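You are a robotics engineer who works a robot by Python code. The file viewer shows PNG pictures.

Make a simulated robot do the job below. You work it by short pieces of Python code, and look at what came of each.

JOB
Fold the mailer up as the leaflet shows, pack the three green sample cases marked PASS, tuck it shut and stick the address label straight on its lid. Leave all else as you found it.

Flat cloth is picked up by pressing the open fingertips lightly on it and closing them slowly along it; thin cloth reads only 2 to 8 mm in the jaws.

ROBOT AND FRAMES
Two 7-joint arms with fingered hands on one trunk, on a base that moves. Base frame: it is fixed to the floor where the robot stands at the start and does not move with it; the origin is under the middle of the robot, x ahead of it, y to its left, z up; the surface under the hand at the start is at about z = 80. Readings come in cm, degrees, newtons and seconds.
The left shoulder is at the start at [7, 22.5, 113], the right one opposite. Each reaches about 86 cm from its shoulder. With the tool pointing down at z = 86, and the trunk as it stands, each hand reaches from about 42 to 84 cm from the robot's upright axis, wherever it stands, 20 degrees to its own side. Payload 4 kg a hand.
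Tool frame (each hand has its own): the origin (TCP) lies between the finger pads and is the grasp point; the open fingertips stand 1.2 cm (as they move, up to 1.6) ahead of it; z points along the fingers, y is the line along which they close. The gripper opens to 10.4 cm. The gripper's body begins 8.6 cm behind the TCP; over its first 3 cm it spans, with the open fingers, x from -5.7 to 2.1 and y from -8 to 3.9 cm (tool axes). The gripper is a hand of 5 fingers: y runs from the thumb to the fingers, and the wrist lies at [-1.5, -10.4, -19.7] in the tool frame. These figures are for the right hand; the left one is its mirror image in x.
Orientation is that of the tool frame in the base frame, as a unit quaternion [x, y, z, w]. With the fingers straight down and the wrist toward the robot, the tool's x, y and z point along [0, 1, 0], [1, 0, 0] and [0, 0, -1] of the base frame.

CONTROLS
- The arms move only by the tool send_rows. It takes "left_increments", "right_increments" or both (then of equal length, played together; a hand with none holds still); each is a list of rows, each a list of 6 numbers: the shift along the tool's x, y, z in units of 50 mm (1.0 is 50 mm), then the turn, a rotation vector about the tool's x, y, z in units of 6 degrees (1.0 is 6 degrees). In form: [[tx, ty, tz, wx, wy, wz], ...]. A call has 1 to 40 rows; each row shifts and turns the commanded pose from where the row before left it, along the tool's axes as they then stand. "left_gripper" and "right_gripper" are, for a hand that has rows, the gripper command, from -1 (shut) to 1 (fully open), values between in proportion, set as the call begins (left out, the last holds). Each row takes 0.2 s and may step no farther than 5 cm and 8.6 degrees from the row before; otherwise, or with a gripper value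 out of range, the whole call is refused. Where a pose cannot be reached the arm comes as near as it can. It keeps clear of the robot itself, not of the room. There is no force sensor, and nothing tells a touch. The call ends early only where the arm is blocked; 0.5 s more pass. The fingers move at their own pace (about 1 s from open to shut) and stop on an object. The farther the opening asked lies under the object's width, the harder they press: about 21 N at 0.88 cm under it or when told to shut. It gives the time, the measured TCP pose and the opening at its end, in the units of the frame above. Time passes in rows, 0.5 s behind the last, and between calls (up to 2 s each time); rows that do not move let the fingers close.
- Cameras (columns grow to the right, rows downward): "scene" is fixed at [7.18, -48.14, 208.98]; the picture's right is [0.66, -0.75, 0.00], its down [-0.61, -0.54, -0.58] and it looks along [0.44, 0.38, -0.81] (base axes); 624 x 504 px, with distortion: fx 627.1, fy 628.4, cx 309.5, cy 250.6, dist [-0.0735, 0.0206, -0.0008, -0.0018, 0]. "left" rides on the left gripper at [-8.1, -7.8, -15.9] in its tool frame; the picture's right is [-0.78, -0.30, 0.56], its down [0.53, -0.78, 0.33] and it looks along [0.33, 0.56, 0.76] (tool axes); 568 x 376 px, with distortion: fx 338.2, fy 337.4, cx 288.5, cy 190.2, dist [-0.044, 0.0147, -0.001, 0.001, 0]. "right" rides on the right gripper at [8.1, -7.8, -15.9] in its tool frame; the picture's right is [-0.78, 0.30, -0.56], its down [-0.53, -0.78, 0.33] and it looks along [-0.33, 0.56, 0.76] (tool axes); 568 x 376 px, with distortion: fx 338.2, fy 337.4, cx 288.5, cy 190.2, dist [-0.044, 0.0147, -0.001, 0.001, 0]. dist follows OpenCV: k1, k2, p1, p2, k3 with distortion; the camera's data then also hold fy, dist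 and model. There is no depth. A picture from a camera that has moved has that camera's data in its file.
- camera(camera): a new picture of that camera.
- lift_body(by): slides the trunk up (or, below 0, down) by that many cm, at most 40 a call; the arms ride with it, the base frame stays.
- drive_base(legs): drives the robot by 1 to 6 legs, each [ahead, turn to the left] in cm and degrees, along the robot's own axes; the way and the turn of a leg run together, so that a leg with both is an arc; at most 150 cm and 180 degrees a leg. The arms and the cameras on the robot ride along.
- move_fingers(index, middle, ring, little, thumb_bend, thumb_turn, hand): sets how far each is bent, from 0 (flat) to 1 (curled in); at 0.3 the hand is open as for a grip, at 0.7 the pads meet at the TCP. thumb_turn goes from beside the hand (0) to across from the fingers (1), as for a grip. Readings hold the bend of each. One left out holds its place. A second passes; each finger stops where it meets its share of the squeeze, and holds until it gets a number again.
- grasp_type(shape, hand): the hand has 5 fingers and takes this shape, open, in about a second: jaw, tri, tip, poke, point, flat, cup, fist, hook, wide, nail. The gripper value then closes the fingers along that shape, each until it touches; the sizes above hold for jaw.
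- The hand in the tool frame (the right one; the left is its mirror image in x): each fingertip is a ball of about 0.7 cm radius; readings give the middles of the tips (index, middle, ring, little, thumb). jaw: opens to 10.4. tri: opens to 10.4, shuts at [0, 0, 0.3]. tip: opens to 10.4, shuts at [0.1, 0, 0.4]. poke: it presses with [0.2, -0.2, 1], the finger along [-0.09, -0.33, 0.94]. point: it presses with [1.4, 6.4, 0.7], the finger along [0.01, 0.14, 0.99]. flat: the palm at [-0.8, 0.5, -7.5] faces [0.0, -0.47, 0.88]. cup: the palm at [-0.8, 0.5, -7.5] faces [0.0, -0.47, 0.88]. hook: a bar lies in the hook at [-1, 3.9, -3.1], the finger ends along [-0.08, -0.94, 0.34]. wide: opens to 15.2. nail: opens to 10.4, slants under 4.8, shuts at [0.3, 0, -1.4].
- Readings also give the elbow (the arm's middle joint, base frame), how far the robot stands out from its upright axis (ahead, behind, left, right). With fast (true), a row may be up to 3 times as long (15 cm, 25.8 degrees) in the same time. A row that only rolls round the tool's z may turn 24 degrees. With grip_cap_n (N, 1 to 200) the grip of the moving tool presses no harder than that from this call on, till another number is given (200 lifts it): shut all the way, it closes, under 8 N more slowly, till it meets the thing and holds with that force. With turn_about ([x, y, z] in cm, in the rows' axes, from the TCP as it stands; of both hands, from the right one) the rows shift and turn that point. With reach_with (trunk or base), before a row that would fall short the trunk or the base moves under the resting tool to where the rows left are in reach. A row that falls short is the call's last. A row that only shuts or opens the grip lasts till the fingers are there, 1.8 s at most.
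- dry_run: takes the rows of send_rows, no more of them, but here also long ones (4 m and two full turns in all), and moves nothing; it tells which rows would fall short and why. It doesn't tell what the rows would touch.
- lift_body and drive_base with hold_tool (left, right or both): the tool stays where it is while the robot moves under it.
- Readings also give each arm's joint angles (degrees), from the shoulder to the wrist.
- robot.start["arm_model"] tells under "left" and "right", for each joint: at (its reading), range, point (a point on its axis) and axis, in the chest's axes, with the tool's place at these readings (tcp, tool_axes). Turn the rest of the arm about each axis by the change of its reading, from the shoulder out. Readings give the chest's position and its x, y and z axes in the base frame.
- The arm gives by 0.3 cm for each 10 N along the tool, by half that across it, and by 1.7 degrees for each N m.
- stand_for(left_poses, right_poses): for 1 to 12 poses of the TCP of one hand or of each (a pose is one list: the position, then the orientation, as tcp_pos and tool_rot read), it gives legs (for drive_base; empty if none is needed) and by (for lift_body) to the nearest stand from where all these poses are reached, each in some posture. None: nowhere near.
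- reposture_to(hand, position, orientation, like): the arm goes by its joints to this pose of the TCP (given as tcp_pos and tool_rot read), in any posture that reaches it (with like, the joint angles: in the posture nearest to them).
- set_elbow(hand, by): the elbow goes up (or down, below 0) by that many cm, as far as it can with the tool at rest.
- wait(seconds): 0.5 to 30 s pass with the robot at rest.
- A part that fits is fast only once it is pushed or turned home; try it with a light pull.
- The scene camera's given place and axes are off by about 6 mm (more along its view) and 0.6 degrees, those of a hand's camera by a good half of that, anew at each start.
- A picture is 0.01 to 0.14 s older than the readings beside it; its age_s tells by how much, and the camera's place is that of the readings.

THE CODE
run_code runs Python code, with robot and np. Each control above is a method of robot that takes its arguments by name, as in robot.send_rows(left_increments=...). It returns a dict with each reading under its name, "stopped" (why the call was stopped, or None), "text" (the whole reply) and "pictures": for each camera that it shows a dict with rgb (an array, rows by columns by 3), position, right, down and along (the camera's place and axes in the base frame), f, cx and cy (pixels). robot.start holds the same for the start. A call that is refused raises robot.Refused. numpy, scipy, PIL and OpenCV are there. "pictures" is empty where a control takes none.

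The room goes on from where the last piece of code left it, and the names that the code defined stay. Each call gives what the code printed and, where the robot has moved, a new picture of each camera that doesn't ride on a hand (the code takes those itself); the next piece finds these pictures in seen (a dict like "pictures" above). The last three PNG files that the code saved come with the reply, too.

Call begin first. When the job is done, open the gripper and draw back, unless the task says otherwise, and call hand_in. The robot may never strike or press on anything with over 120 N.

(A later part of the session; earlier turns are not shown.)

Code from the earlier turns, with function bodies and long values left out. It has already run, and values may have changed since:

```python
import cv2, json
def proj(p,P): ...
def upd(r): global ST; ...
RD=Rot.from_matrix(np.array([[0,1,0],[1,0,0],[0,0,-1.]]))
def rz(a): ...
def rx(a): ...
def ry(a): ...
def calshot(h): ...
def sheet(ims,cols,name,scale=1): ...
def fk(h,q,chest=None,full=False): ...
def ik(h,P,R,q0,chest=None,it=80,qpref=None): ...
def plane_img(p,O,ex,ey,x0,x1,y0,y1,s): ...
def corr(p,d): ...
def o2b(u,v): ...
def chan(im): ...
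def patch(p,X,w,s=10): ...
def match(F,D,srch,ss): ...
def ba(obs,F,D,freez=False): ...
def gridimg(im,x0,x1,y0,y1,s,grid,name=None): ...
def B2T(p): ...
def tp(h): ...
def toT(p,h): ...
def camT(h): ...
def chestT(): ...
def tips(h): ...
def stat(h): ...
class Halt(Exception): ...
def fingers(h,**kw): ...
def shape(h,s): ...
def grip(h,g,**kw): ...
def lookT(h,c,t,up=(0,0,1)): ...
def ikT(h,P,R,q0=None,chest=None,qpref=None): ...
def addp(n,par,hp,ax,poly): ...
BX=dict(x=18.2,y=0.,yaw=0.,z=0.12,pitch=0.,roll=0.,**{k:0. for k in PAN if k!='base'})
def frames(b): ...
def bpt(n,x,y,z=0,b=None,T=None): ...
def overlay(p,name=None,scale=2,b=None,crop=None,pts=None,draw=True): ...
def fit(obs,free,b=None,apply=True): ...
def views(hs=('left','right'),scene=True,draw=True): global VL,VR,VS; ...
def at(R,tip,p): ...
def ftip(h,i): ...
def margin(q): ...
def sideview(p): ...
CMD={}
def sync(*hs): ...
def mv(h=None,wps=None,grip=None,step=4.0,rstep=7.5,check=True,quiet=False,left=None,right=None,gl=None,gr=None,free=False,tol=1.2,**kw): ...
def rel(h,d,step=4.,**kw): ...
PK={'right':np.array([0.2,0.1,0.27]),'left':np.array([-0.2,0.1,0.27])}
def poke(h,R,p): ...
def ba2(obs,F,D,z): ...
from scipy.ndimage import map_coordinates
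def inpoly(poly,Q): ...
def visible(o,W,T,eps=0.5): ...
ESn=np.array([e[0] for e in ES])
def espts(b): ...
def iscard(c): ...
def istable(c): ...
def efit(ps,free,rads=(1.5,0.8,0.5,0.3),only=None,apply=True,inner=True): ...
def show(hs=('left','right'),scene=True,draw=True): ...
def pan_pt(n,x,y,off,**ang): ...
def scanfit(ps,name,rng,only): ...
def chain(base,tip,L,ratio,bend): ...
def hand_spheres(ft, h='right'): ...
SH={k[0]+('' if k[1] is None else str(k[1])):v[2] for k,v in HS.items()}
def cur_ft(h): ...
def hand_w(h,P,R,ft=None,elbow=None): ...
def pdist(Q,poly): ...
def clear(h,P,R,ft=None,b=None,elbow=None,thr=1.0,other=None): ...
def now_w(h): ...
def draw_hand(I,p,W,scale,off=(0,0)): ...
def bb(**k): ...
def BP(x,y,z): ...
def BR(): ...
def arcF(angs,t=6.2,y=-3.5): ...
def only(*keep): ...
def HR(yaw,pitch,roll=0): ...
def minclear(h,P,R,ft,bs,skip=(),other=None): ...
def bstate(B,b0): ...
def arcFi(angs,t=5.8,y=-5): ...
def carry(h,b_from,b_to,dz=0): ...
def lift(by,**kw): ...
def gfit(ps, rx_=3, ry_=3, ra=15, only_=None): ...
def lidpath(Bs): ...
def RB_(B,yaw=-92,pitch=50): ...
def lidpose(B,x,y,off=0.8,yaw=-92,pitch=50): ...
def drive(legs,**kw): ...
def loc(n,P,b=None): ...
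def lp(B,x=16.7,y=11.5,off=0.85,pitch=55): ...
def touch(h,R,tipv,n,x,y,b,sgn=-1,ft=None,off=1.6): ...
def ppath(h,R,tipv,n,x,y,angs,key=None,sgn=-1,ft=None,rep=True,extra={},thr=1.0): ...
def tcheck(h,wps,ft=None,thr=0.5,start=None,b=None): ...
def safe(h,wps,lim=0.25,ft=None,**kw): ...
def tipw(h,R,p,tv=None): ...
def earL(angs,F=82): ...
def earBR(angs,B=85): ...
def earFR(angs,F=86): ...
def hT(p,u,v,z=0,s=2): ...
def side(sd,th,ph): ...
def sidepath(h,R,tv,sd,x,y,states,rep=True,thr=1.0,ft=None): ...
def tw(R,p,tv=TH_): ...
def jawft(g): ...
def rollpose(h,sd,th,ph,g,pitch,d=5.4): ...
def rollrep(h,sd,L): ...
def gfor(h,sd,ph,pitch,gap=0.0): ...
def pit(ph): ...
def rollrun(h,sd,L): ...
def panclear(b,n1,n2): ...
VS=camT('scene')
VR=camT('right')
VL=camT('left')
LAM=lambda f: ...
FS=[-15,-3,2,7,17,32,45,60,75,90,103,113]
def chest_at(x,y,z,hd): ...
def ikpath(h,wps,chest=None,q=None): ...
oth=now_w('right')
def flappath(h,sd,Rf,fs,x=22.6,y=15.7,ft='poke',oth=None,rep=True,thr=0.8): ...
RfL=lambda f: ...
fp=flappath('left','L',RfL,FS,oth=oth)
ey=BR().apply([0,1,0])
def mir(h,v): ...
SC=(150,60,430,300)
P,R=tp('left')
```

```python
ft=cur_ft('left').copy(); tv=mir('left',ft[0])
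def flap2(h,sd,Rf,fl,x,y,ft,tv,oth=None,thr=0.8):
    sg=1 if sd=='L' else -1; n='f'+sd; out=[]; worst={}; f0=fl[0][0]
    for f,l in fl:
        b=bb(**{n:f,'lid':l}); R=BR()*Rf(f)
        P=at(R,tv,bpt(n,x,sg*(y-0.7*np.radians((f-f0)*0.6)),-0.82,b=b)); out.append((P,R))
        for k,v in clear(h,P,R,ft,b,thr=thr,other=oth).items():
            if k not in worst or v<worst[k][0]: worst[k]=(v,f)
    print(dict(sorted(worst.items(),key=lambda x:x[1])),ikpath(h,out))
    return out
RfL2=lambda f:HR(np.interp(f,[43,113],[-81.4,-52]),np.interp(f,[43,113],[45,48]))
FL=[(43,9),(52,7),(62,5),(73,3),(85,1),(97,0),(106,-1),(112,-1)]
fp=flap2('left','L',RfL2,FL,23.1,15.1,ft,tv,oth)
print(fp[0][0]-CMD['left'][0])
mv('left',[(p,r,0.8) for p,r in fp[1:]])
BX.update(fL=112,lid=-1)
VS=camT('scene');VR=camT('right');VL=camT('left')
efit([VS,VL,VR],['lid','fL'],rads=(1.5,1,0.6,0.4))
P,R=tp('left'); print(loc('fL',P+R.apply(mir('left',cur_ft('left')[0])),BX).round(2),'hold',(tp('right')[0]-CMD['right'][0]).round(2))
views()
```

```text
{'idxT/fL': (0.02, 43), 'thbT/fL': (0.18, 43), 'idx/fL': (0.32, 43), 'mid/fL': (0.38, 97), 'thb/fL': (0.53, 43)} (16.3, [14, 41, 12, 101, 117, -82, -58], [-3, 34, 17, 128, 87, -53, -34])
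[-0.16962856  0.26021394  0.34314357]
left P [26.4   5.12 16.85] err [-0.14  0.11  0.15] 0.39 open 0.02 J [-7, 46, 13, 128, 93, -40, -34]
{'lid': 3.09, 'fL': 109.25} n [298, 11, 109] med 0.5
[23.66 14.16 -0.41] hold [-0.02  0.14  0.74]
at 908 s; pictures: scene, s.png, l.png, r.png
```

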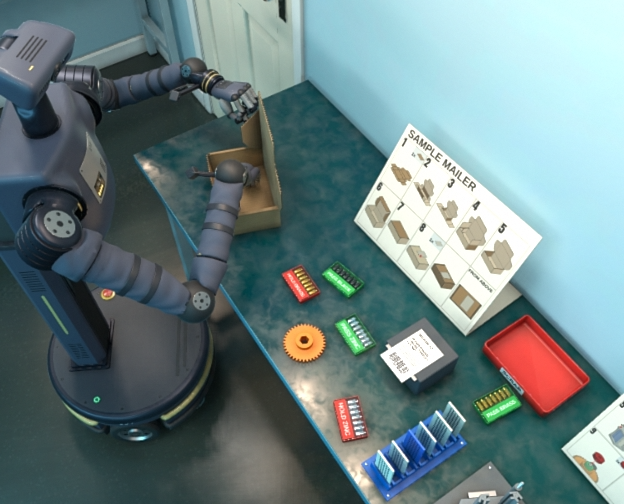

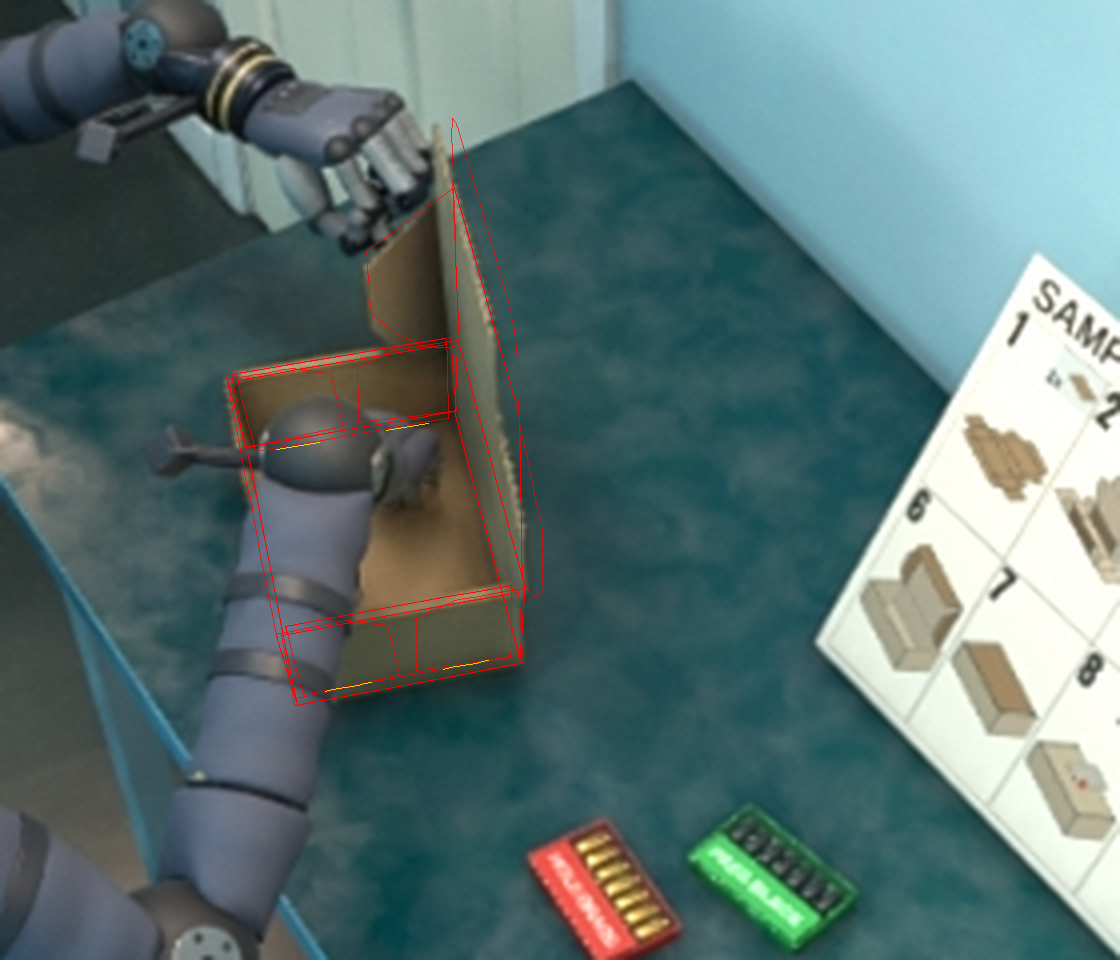

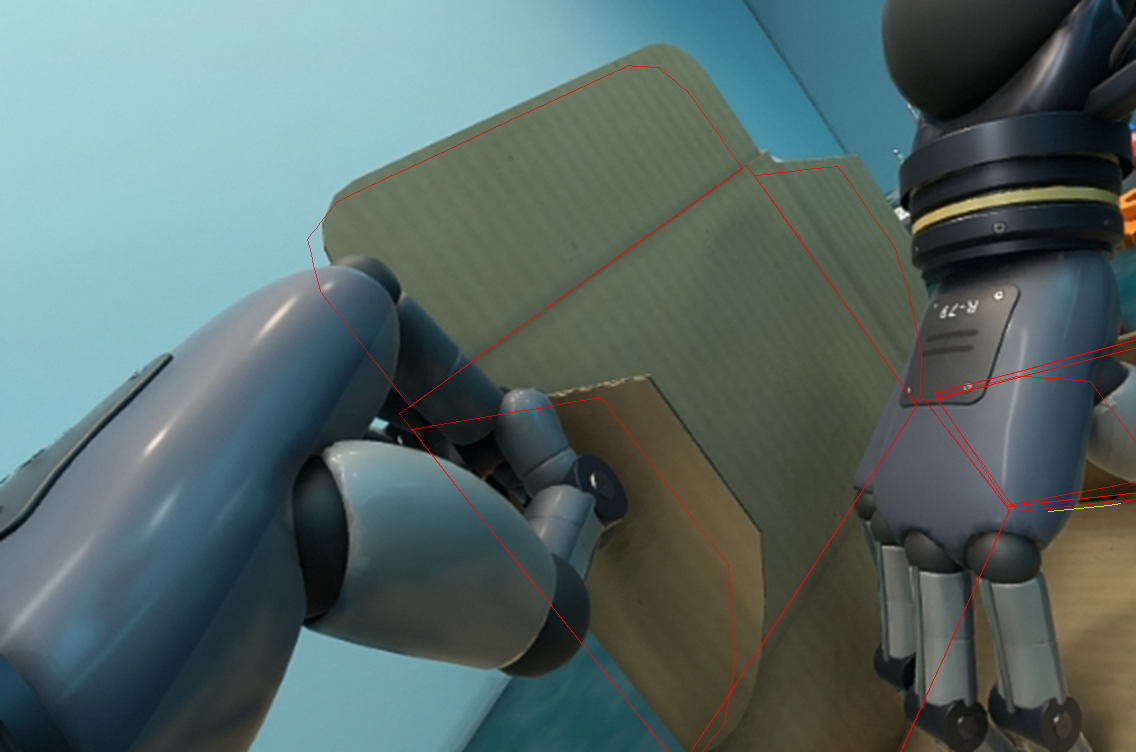

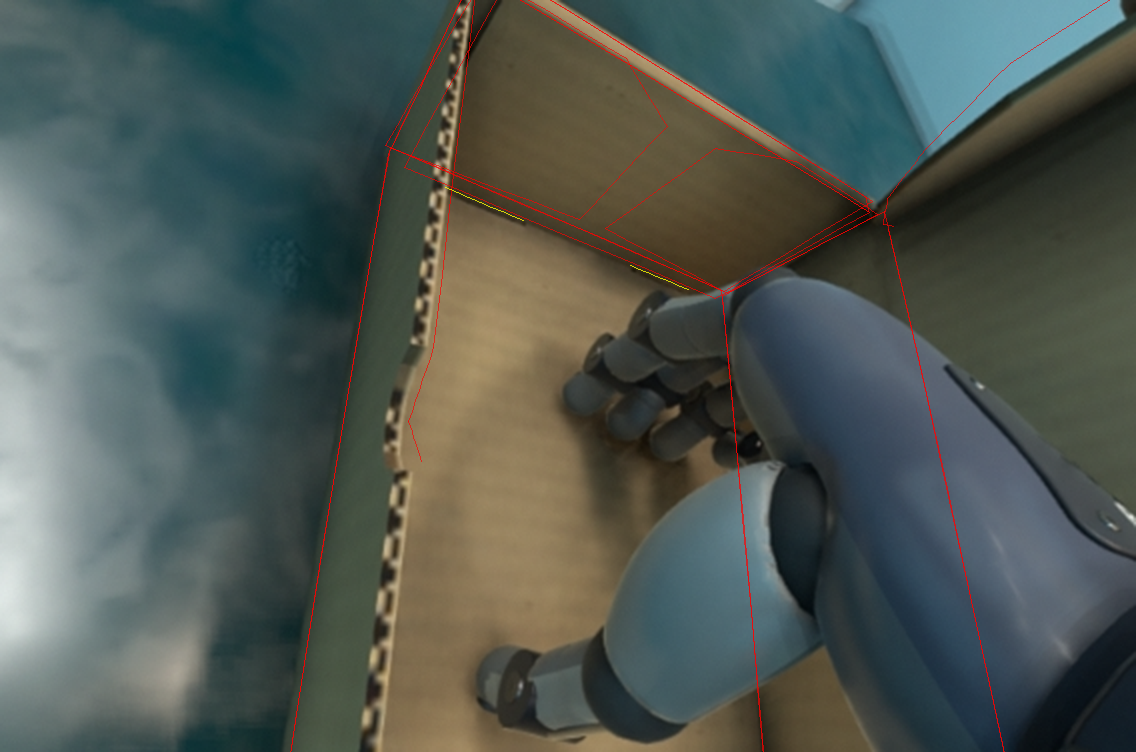

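```python
fit([(VL,'fL',26.45,16.95,652,376,2),(VL,'fL',21.05,16.95,762,530,2),(VL,'lid',29.3,-10.5,765,152,2)],['lid','fL'])
hold=max(0.5,np.interp(BX['fL'],[110,113,116,120],[25,15,7,1])); print(hold)
upd(robot.wait(seconds=float(hold)))
ey=BR().apply([0,1,0]); ex=BR().apply([1,0,0])
P,R=CMD['left']
mv('left',[(P+2*ey-0.2*ex,R,0.8),(P+4*ey-0.3*ex,R,1),(P+7*ey-2*ex,R)],free=True)
BX.update(fL=87,lid=0)
VS=camT('scene');VR=camT('right');VL=camT('left')
efit([VS,VL,VR],['lid','fL'],rads=(1.0,0.6,0.4))
views()
```

```text
{'lid': np.float64(7.75), 'fL': np.float64(128.01)} res [ 0.9 -1.3 -1.3  1.1 -0.1  0.2]
1.0
left P [26.9  12.2  16.77] err [-0.13 -0.08  0.07] 0.09 open 0.02 J [-16, 42, 30, 124, 108, -50, -47]
{'lid': -0.02, 'fL': 91.4} n [290, 86, 109] med 0.54
at 911 s; pictures: scene, s.png, l.png, r.png
```

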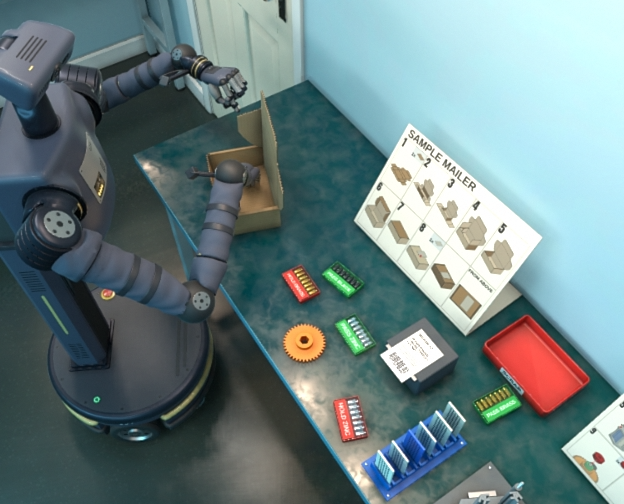

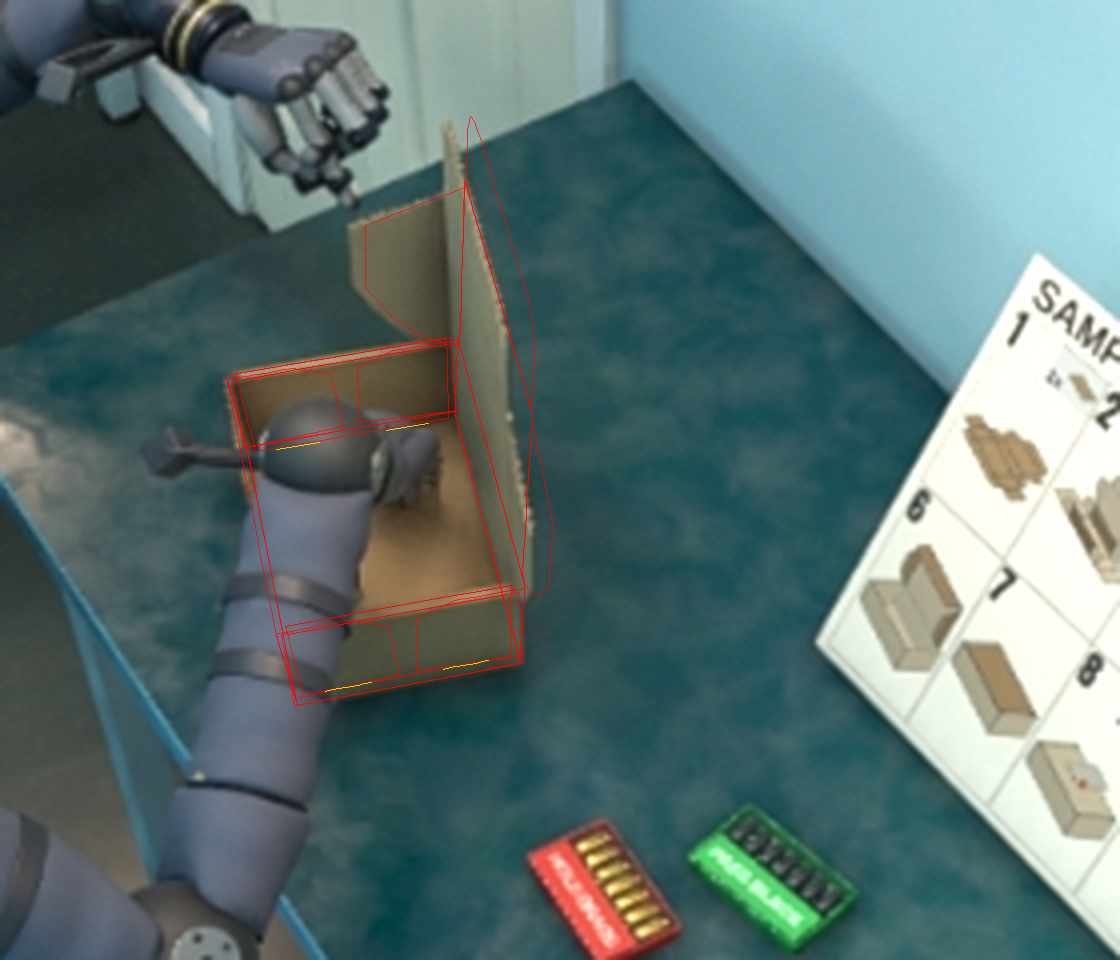

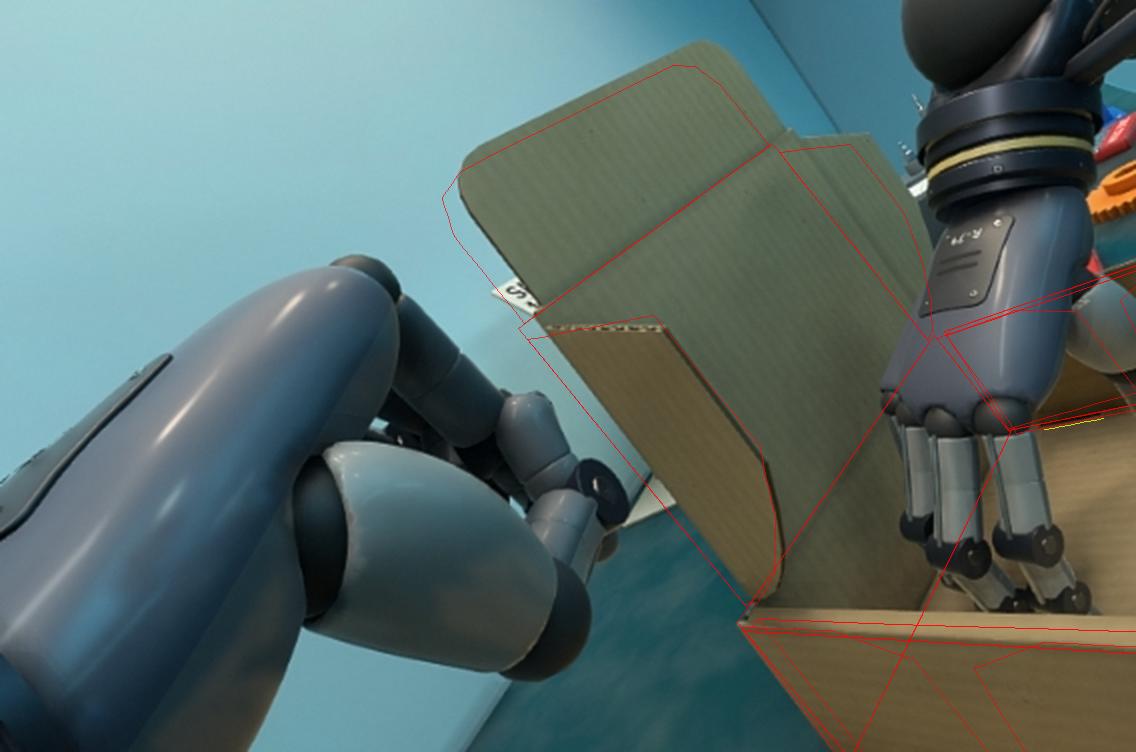

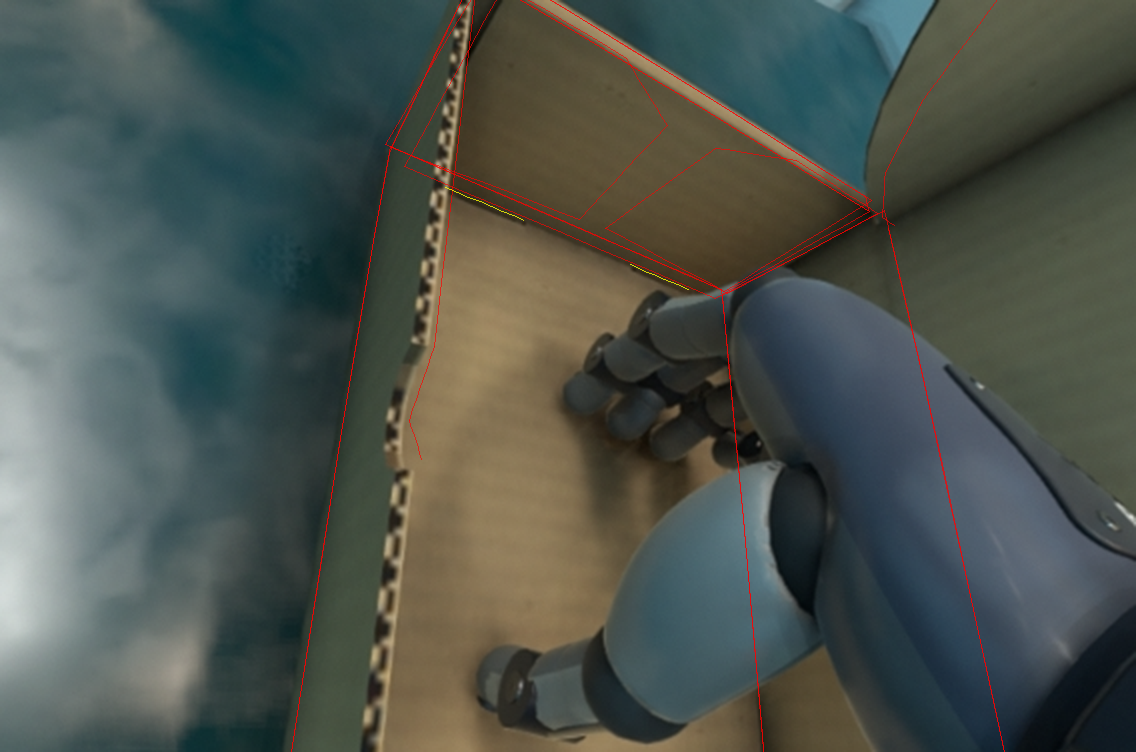

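```python
ox,oy=4*SC[0],4*SC[1]
fit([(VL,'fL',26.45,16.95,665,327,2),(VL,'fL',21.05,16.95,768,465,2),(VL,'lid',29.3,-10.5,790,129,2),(VL,'lid',29.3,10.5,537,313,2),(VS,'fL',26.45,16.95,349+ox,226+oy,4),(VS,'fL',21.05,16.95,352+ox,288+oy,4)],['lid','fL','B'])
views()
```

```text
{'lid': np.float64(-0.75), 'fL': np.float64(83.28), 'B': np.float64(89.25)} res [-0.1 -0.7  1.7  1.7 -0.1  0.4 -2.6  1.  -0.8 -0.8 -0.2 -0.7]
at 911 s; pictures: s.png, l.png, r.png
```

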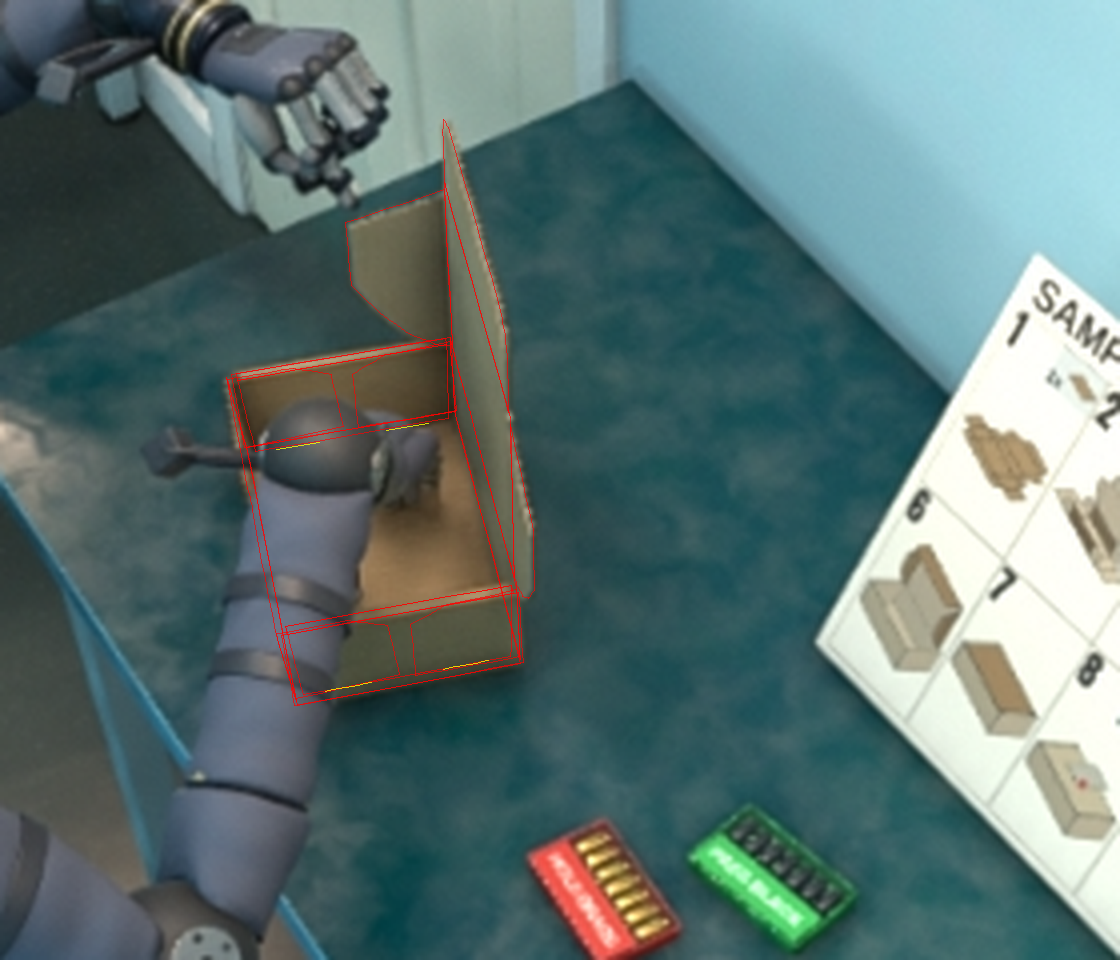

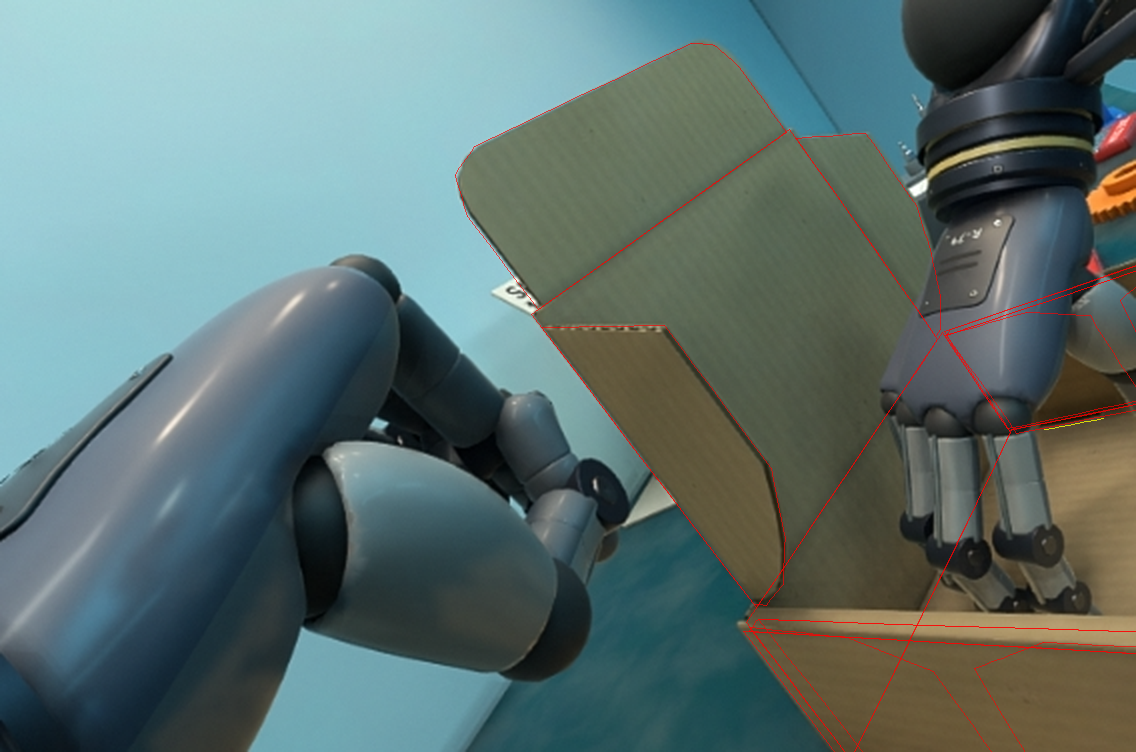

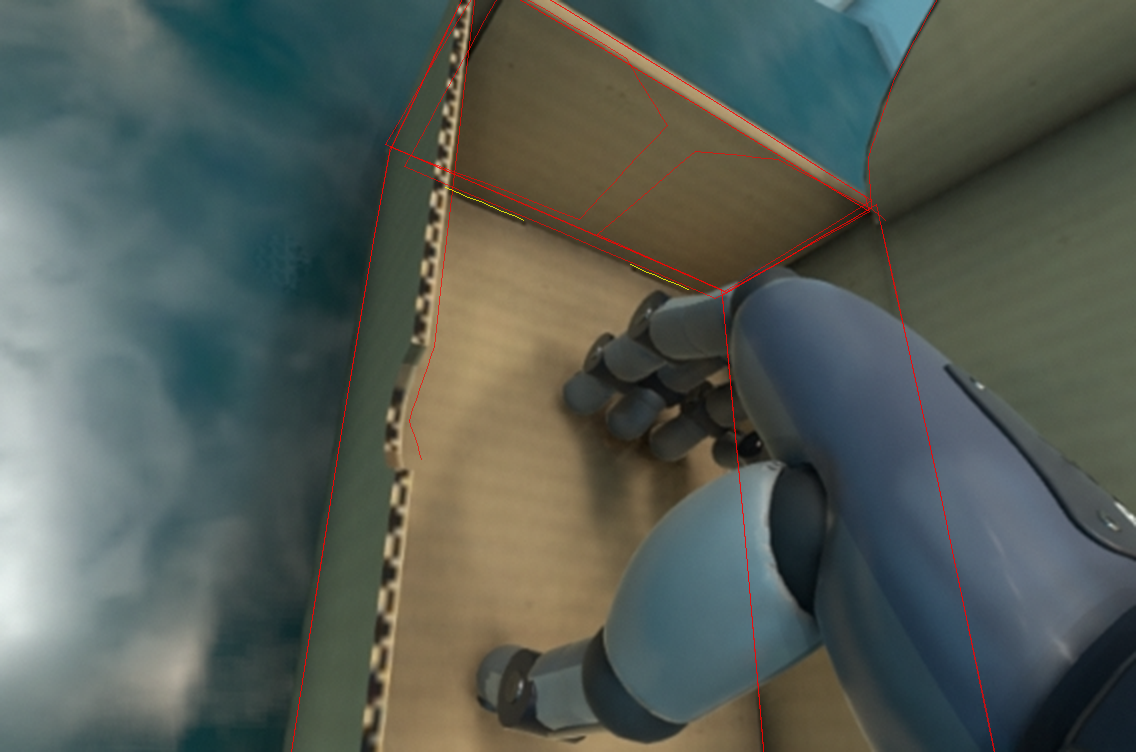

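```python
import itertools
def escore(ps,b,only,ims):
    W,Dd,T=espts(b); sc=0; k=np.isin(ESn,only); W=W[k];Dd=Dd[k]
    for p,im in zip(ps,ims):
        H,Wd=im.shape[:2]; uv=proj(p,W); tg=proj(p,W+0.1*Dd)-uv; nn=np.c_[-tg[:,1],tg[:,0]]/(np.linalg.norm(tg,axis=1)[:,None]+1e-9)
        ok=visible(p['position'],W,T)&(uv[:,0]>4)&(uv[:,0]<Wd-4)&(uv[:,1]>4)&(uv[:,1]<H-4)
        if not ok.any(): continue
        f=lambda xy: np.stack([map_coordinates(im[...,c],[xy[:,1],xy[:,0]],order=1,mode='nearest') for c in range(3)],1)
        A,B_=f(uv[ok]+1.5*nn[ok]),f(uv[ok]-1.5*nn[ok]); d=np.linalg.norm(A-B_,axis=1); sc+=(d/(d+25)).sum()
    return sc
def gscan(ps,rng,only):
    ims=[cv2.GaussianBlur(p['rgb'].astype(np.float32),(0,0),1.0) for p in ps]; ks=list(rng); best=(-1,None)
    for v in itertools.product(*rng.values()):
        s=escore(ps,bb(**dict(zip(ks,v))),only,ims)
        if s>best[0]: best=(s,v)
    BX.update(zip(ks,map(float,best[1]))); print(dict(zip(ks,np.round(best[1],1).tolist())))
def look3():
    global VS,VL,VR
    VS=camT('scene');VR=camT('right');VL=camT('left'); return [VS,VL,VR]
def fitlid(ps,l0=None,dl=10,**fl):
    l0=BX['lid'] if l0 is None else l0
    gscan(ps,{'lid':np.arange(l0-dl,l0+dl,0.5)},['lid','tuck'])
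    for n,(a,c) in fl.items(): gscan(ps,{n:np.arange(a,c,1.0)},[n])
fitlid([VS,VL,VR],fL=(70,100))
fp=flap2('left','L',lambda f:HR(-58,47),[(72,-0.7),(83,-0.7),(93,-0.7),(103,-0.7),(113,-0.7)],23.1,15.4,ft,tv,oth)
safe('left',[fp[0]])
mv('left',[(p,r,0.8) for p,r in fp[1:]])
fitlid(look3(),fL=(95,135))
views()
```

```text
{'lid': -1.3}
{'fL': 82.0}
{'idxT/fL': (0.02, 72), 'mid/fL': (0.07, 113), 'idx/fL': (0.31, 72), 'thbT/fL': (0.53, 72)} (17.3, [-3, 34, 24, 124, 98, -62, -42], [-2, 34, 18, 127, 93, -58, -38])
Traceback (most recent call last):
  File "code39", line 61, in now_w
    def now_w(h): return hand_w(h,*tp(h),elbow=B2T(ST[h+'_elbow']))[0]
                         ~~~~~~^^^^^^^^^^^^^^^^^^^^^^^^^^^^^^^^^^^^
  File "code39", line 39, in hand_w
    if key not in _hc: _hc[key]=hand_spheres(ft,h)
                                ~~~~~~~~~~~~^^^^^^
  File "code39", line 18, in hand_spheres
    c=chain(MCP[i],ft[i],FL[i],0.8,lambda e:np.cross([1,0,0],e))
  File "code39", line 7, in chain
    u=(L*np.cos(an)).cumsum(1); v=(L*np.sin(an)).cumsum(1); k=np.abs(np.hypot(u[:,2],v[:,2])-d).argmin()
       ~^~~~~~~~~~~
ValueError: operands could not be broadcast together with shapes (2,) (116,3)
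at 911 s; pictures: none, as the robot has not moved
```

```python
FL=np.array([[4.9,2.8,1.6],[5.1,2.9,1.75],[4.9,2.8,1.75],[4.2,2.4,1.5]])
safe('left',[fp[0]])
mv('left',[(p,r,0.8) for p,r in fp[1:]])
fitlid(look3(),fL=(95,135))
views()
```

```text
left P [26.2   8.38 16.71] err [0.01 0.03 0.25] 0.22 open 0.02 J [-10, 45, 20, 124, 107, -49, -46]
left P [24.95  5.39 16.5 ] err [0.03 0.13 0.04] 0.21 open 0.02 J [-7, 46, 14, 127, 100, -44, -40]
{'lid': -2.3}
{'fL': 116.0}
at 914 s; pictures: scene, s.png, l.png, r.png
```

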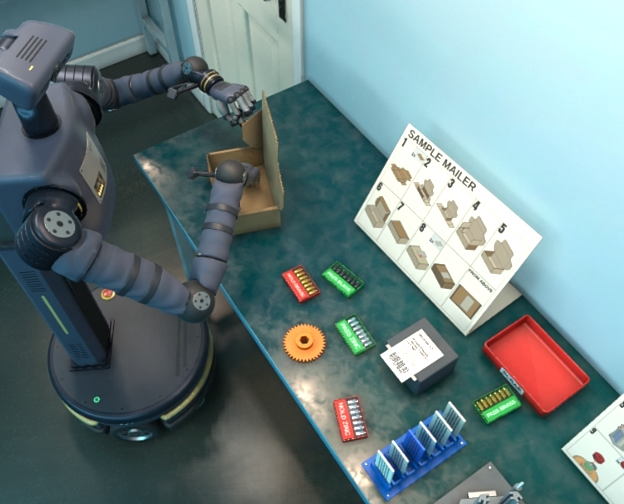

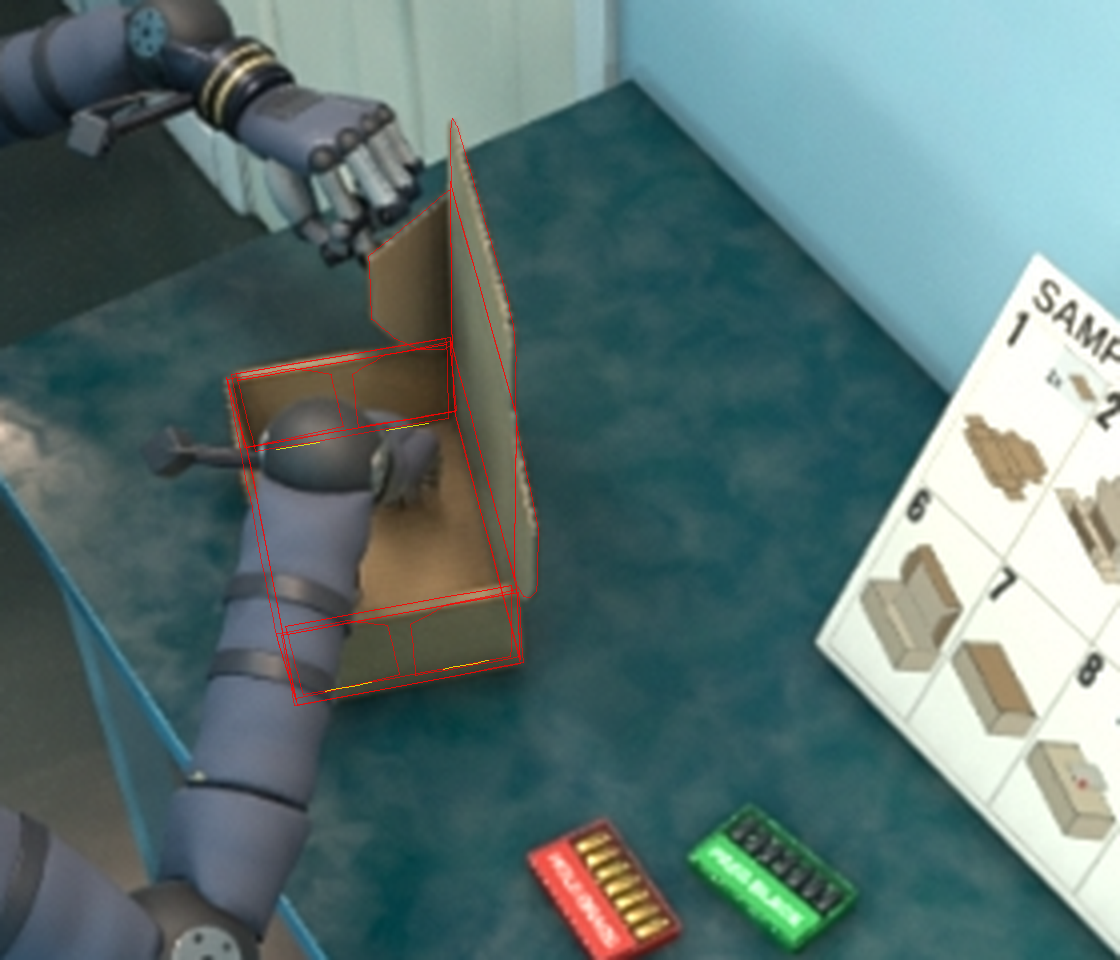

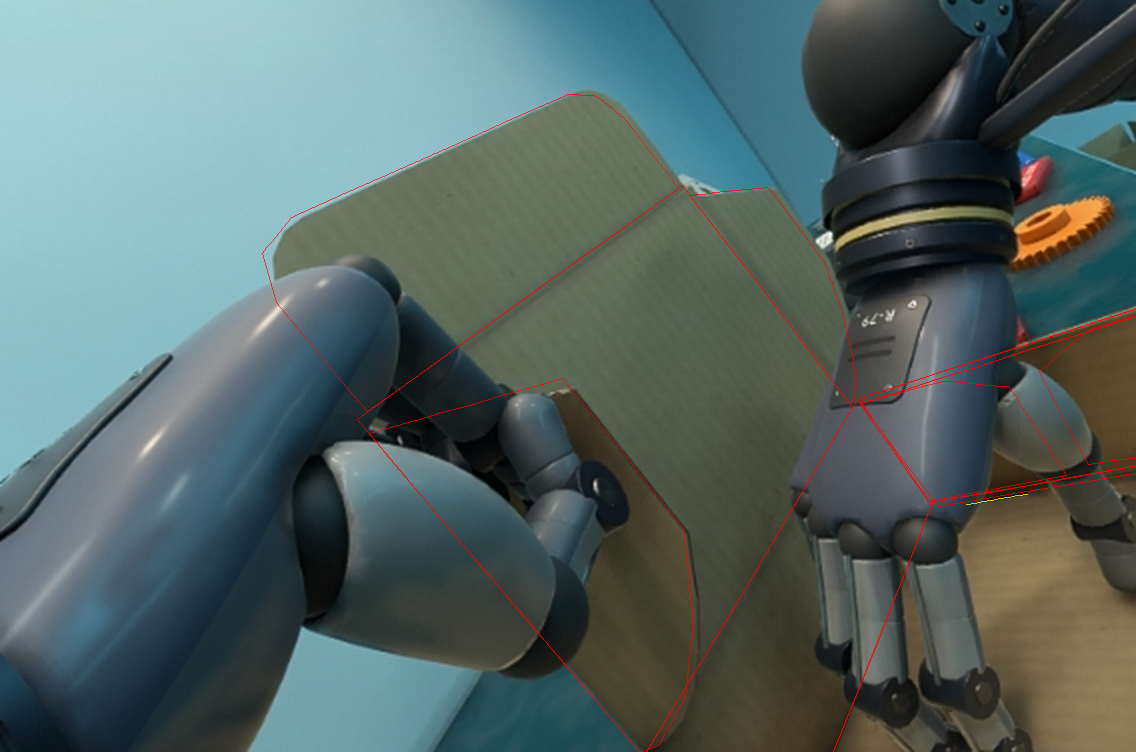

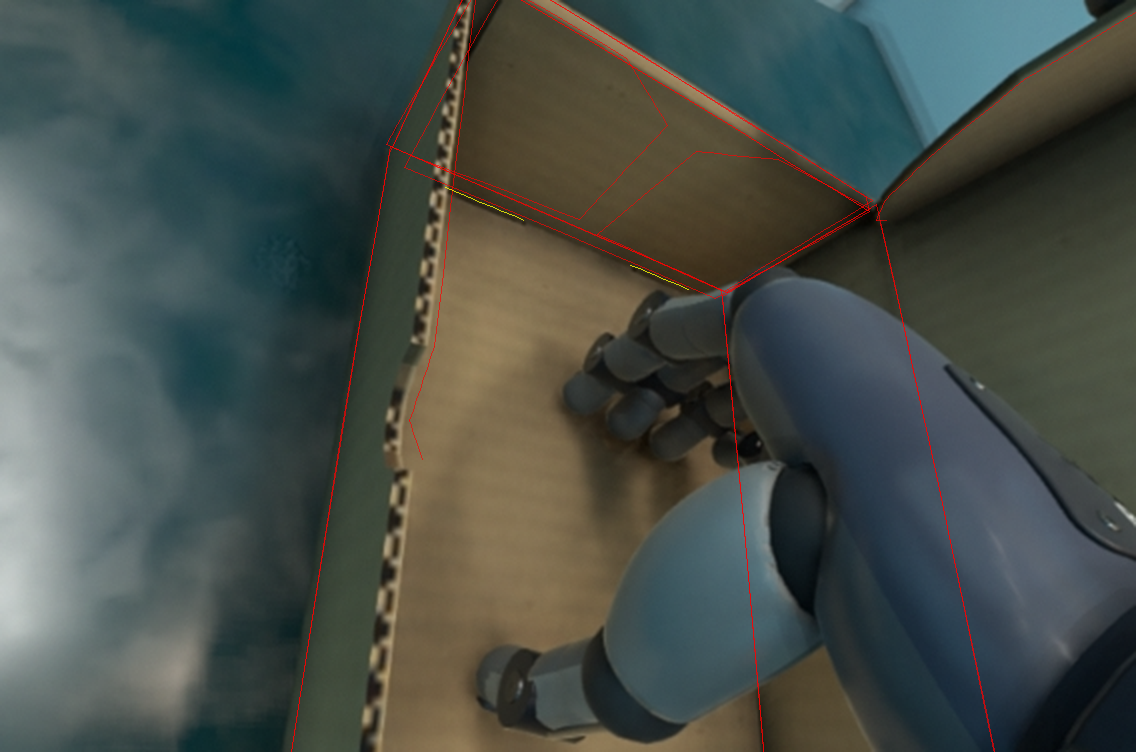

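```python
upd(robot.wait(seconds=12))
mv('left',[(p,r,0.8) for p,r in fp[-2::-1]])
P,R=CMD['left']; mv('left',[(P+3*ey-1*ex,R)],free=True)
fitlid(look3(),fL=(75,105))
views()
```

```text
left P [26.13  8.24 16.52] err [-0.05 -0.11  0.06] 0.15 open 0.02 J [-10, 45, 20, 124, 106, -49, -46]
left P [26.22 11.44 16.64] err [-0.04 -0.08  0.18] 0.15 open 0.02 J [-14, 45, 27, 122, 112, -53, -50]
{'lid': -8.8}
{'fL': 86.0}
at 929 s; pictures: scene, s.png, l.png, r.png
```

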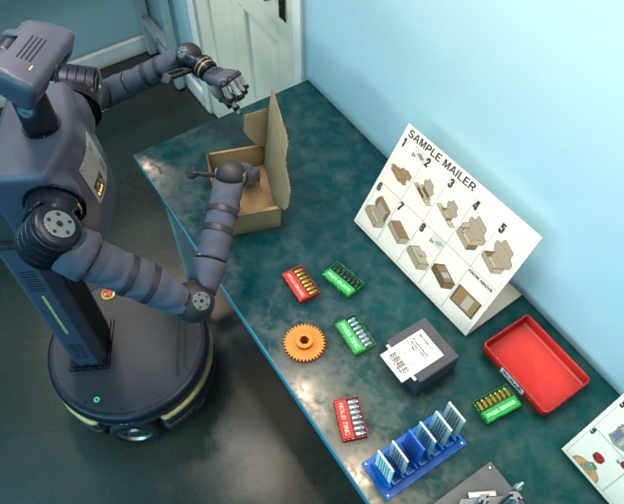

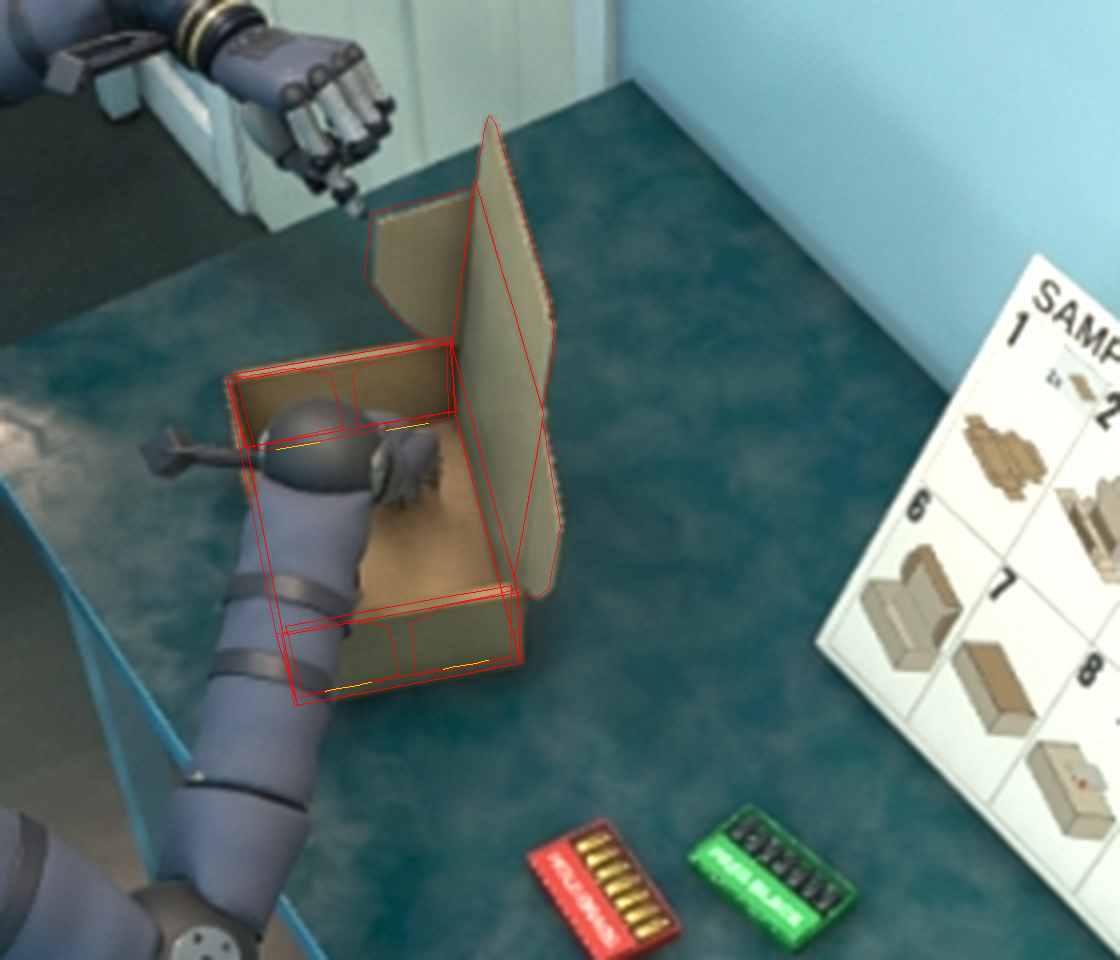

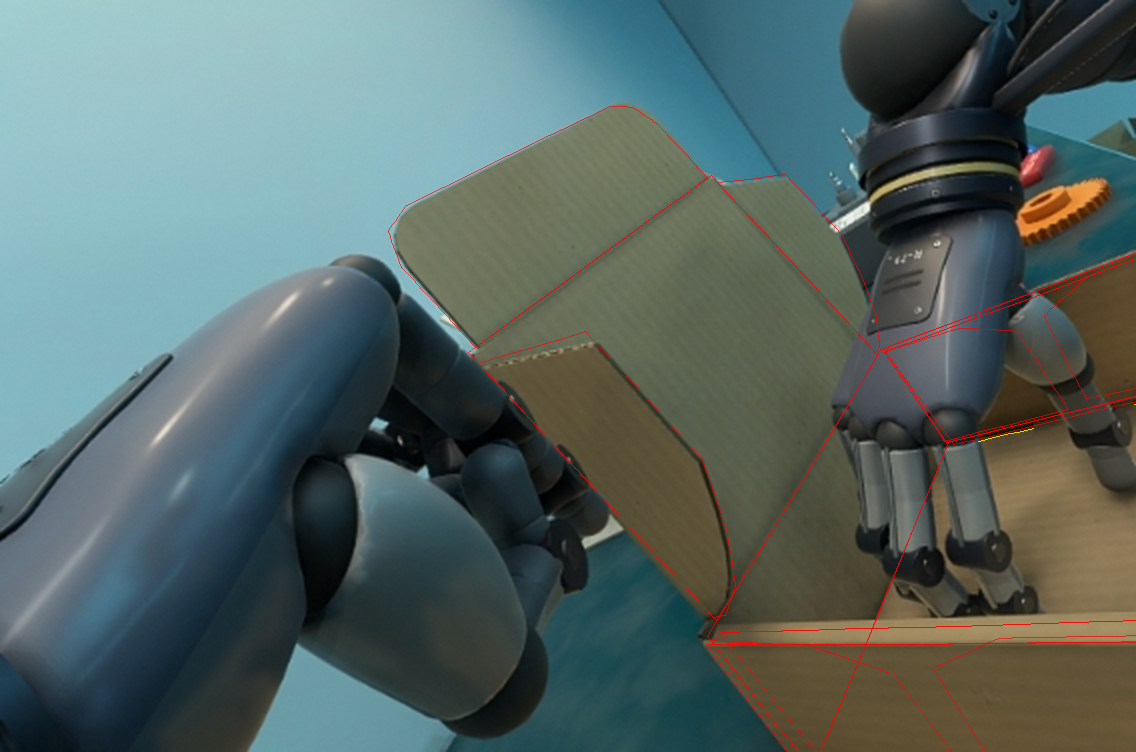

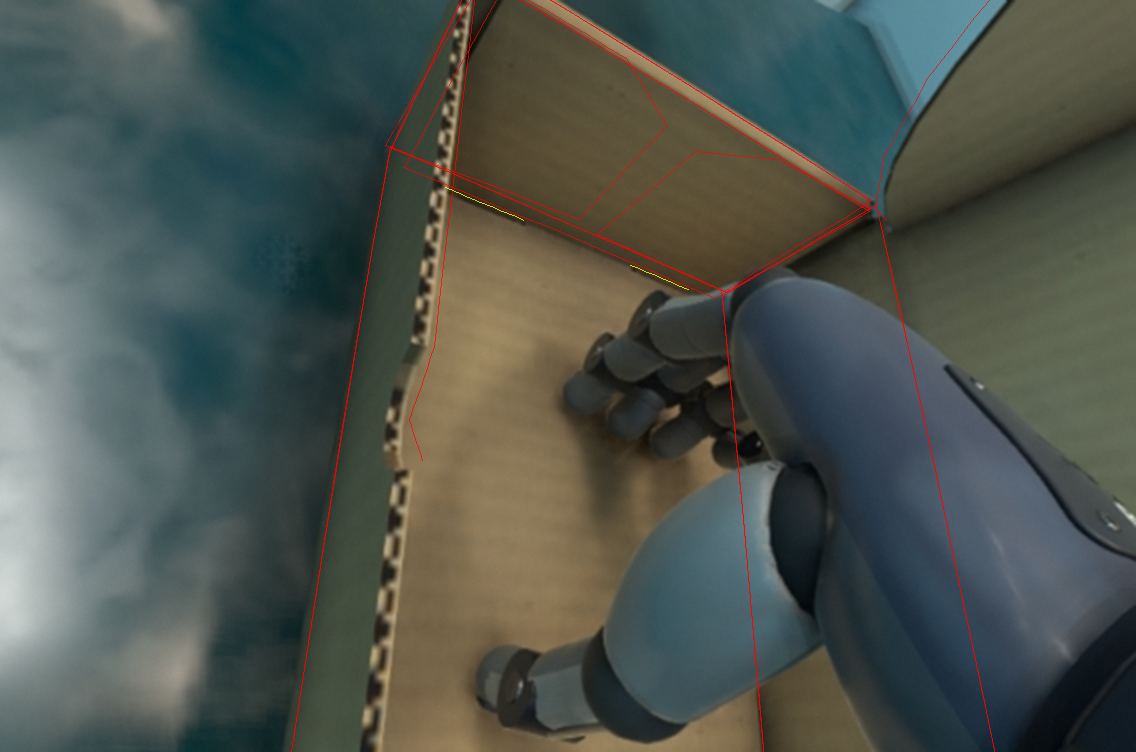

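```python
gscan([VS,VL,VR],{'B':np.arange(83,91,1.),'lid':np.arange(-10,2,0.5)},['lid','tuck','B','fR'])
gscan([VS,VL,VR],{'fL':np.arange(75,105,.5)},['fL'])
fit([(VL,'fL',26.45,16.95,597,342,2),(VL,'fL',21.05,16.95,702,462,2),(VL,'lid',29.3,-10.5,712,177,2),(VL,'lid',29.3,10.5,476,347,2),(VS,'fL',26.45,16.95,377+ox,221+oy,4)],['lid','fL','B'],apply=False)
c0=chestT()[0]
Rhl=BR()*HR(-50,0); Phl=BP(-1,0,1.5)
print(clear('left',Phl,Rhl,jawft(0.4),bb(lid=BX['lid']+14,fR=90),thr=2.0))
othl=hand_w('left',Phl,Rhl,jawft(0.4))[0]
RfR=lambda f:HR(np.interp(f,[0,113],[100,58]),45)
LAM=lambda f: np.interp(f,[0,5,10,20,35,45,60,75,90],[0,4,7,11,12,11,7,3,0])
fq=flappath('right','R',RfR,FS,oth=othl,rep=False)
for hd_ in (-27,-15,-5,5):
    ch=chest_at(c0[0],c0[1],32,hd_); print(hd_,ikpath('right',fq[::-1],ch),ikpath('left',[(Phl,Rhl)],ch))
```

```text
{'B': 84.0, 'lid': -1.5}
{'fL': 87.0}
{'lid': np.float64(1.95), 'fL': np.float64(87.99), 'B': np.float64(82.47)} res [-0.2 -1.8  1.1  2.  -0.1 -1.7 -3.7  1.6 -1.1 -0.2]
{'midT/base': 0.22, 'idxT/base': 0.25, 'thbT/base': 0.28, 'midT/table': 0.42, 'idxT/table': 0.45, 'thbT/table': 0.48, 'rngT/base': 0.6, 'rngT/table': 0.8, 'mid/base': 1.49, 'idx/base': 1.66, 'mid/table': 1.69, 'litT/B': 1.78, 'idx/table': 1.86, 'litT/base': 1.99, 'lit/B': 1.99}
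-27 (20.0, [35, 34, -39, 117, 74, -36, -19], [60, 13, -31, 48, 116, -95, -80]) (15.6, [42, 50, -58, 128, 47, -68, 26], [42, 50, -58, 128, 47, -68, 26])
-15 (17.9, [25, 53, -32, 126, 70, -26, -8], [48, 29, -21, 66, 119, -92, -73]) (25.5, [52, 35, -68, 119, 50, -68, 21], [52, 35, -68, 119, 50, -68, 21])
-5 (11.1, [4, 72, -18, 133, 55, -11, 13], [62, 62, -68, 77, -18, 72, 87]) (34.2, [57, 23, -73, 110, 53, -66, 16], [57, 23, -73, 110, 53, -66, 16])
5 (5.9, [-23, 42, 26, 138, 79, -38, -22], [18, 46, 11, 85, 123, -91, -68]) (34.4, [61, 11, -78, 101, 57, -64, 10], [61, 11, -78, 101, 57, -64, 10])
at 929 s; pictures: none, as the robot has not moved
```

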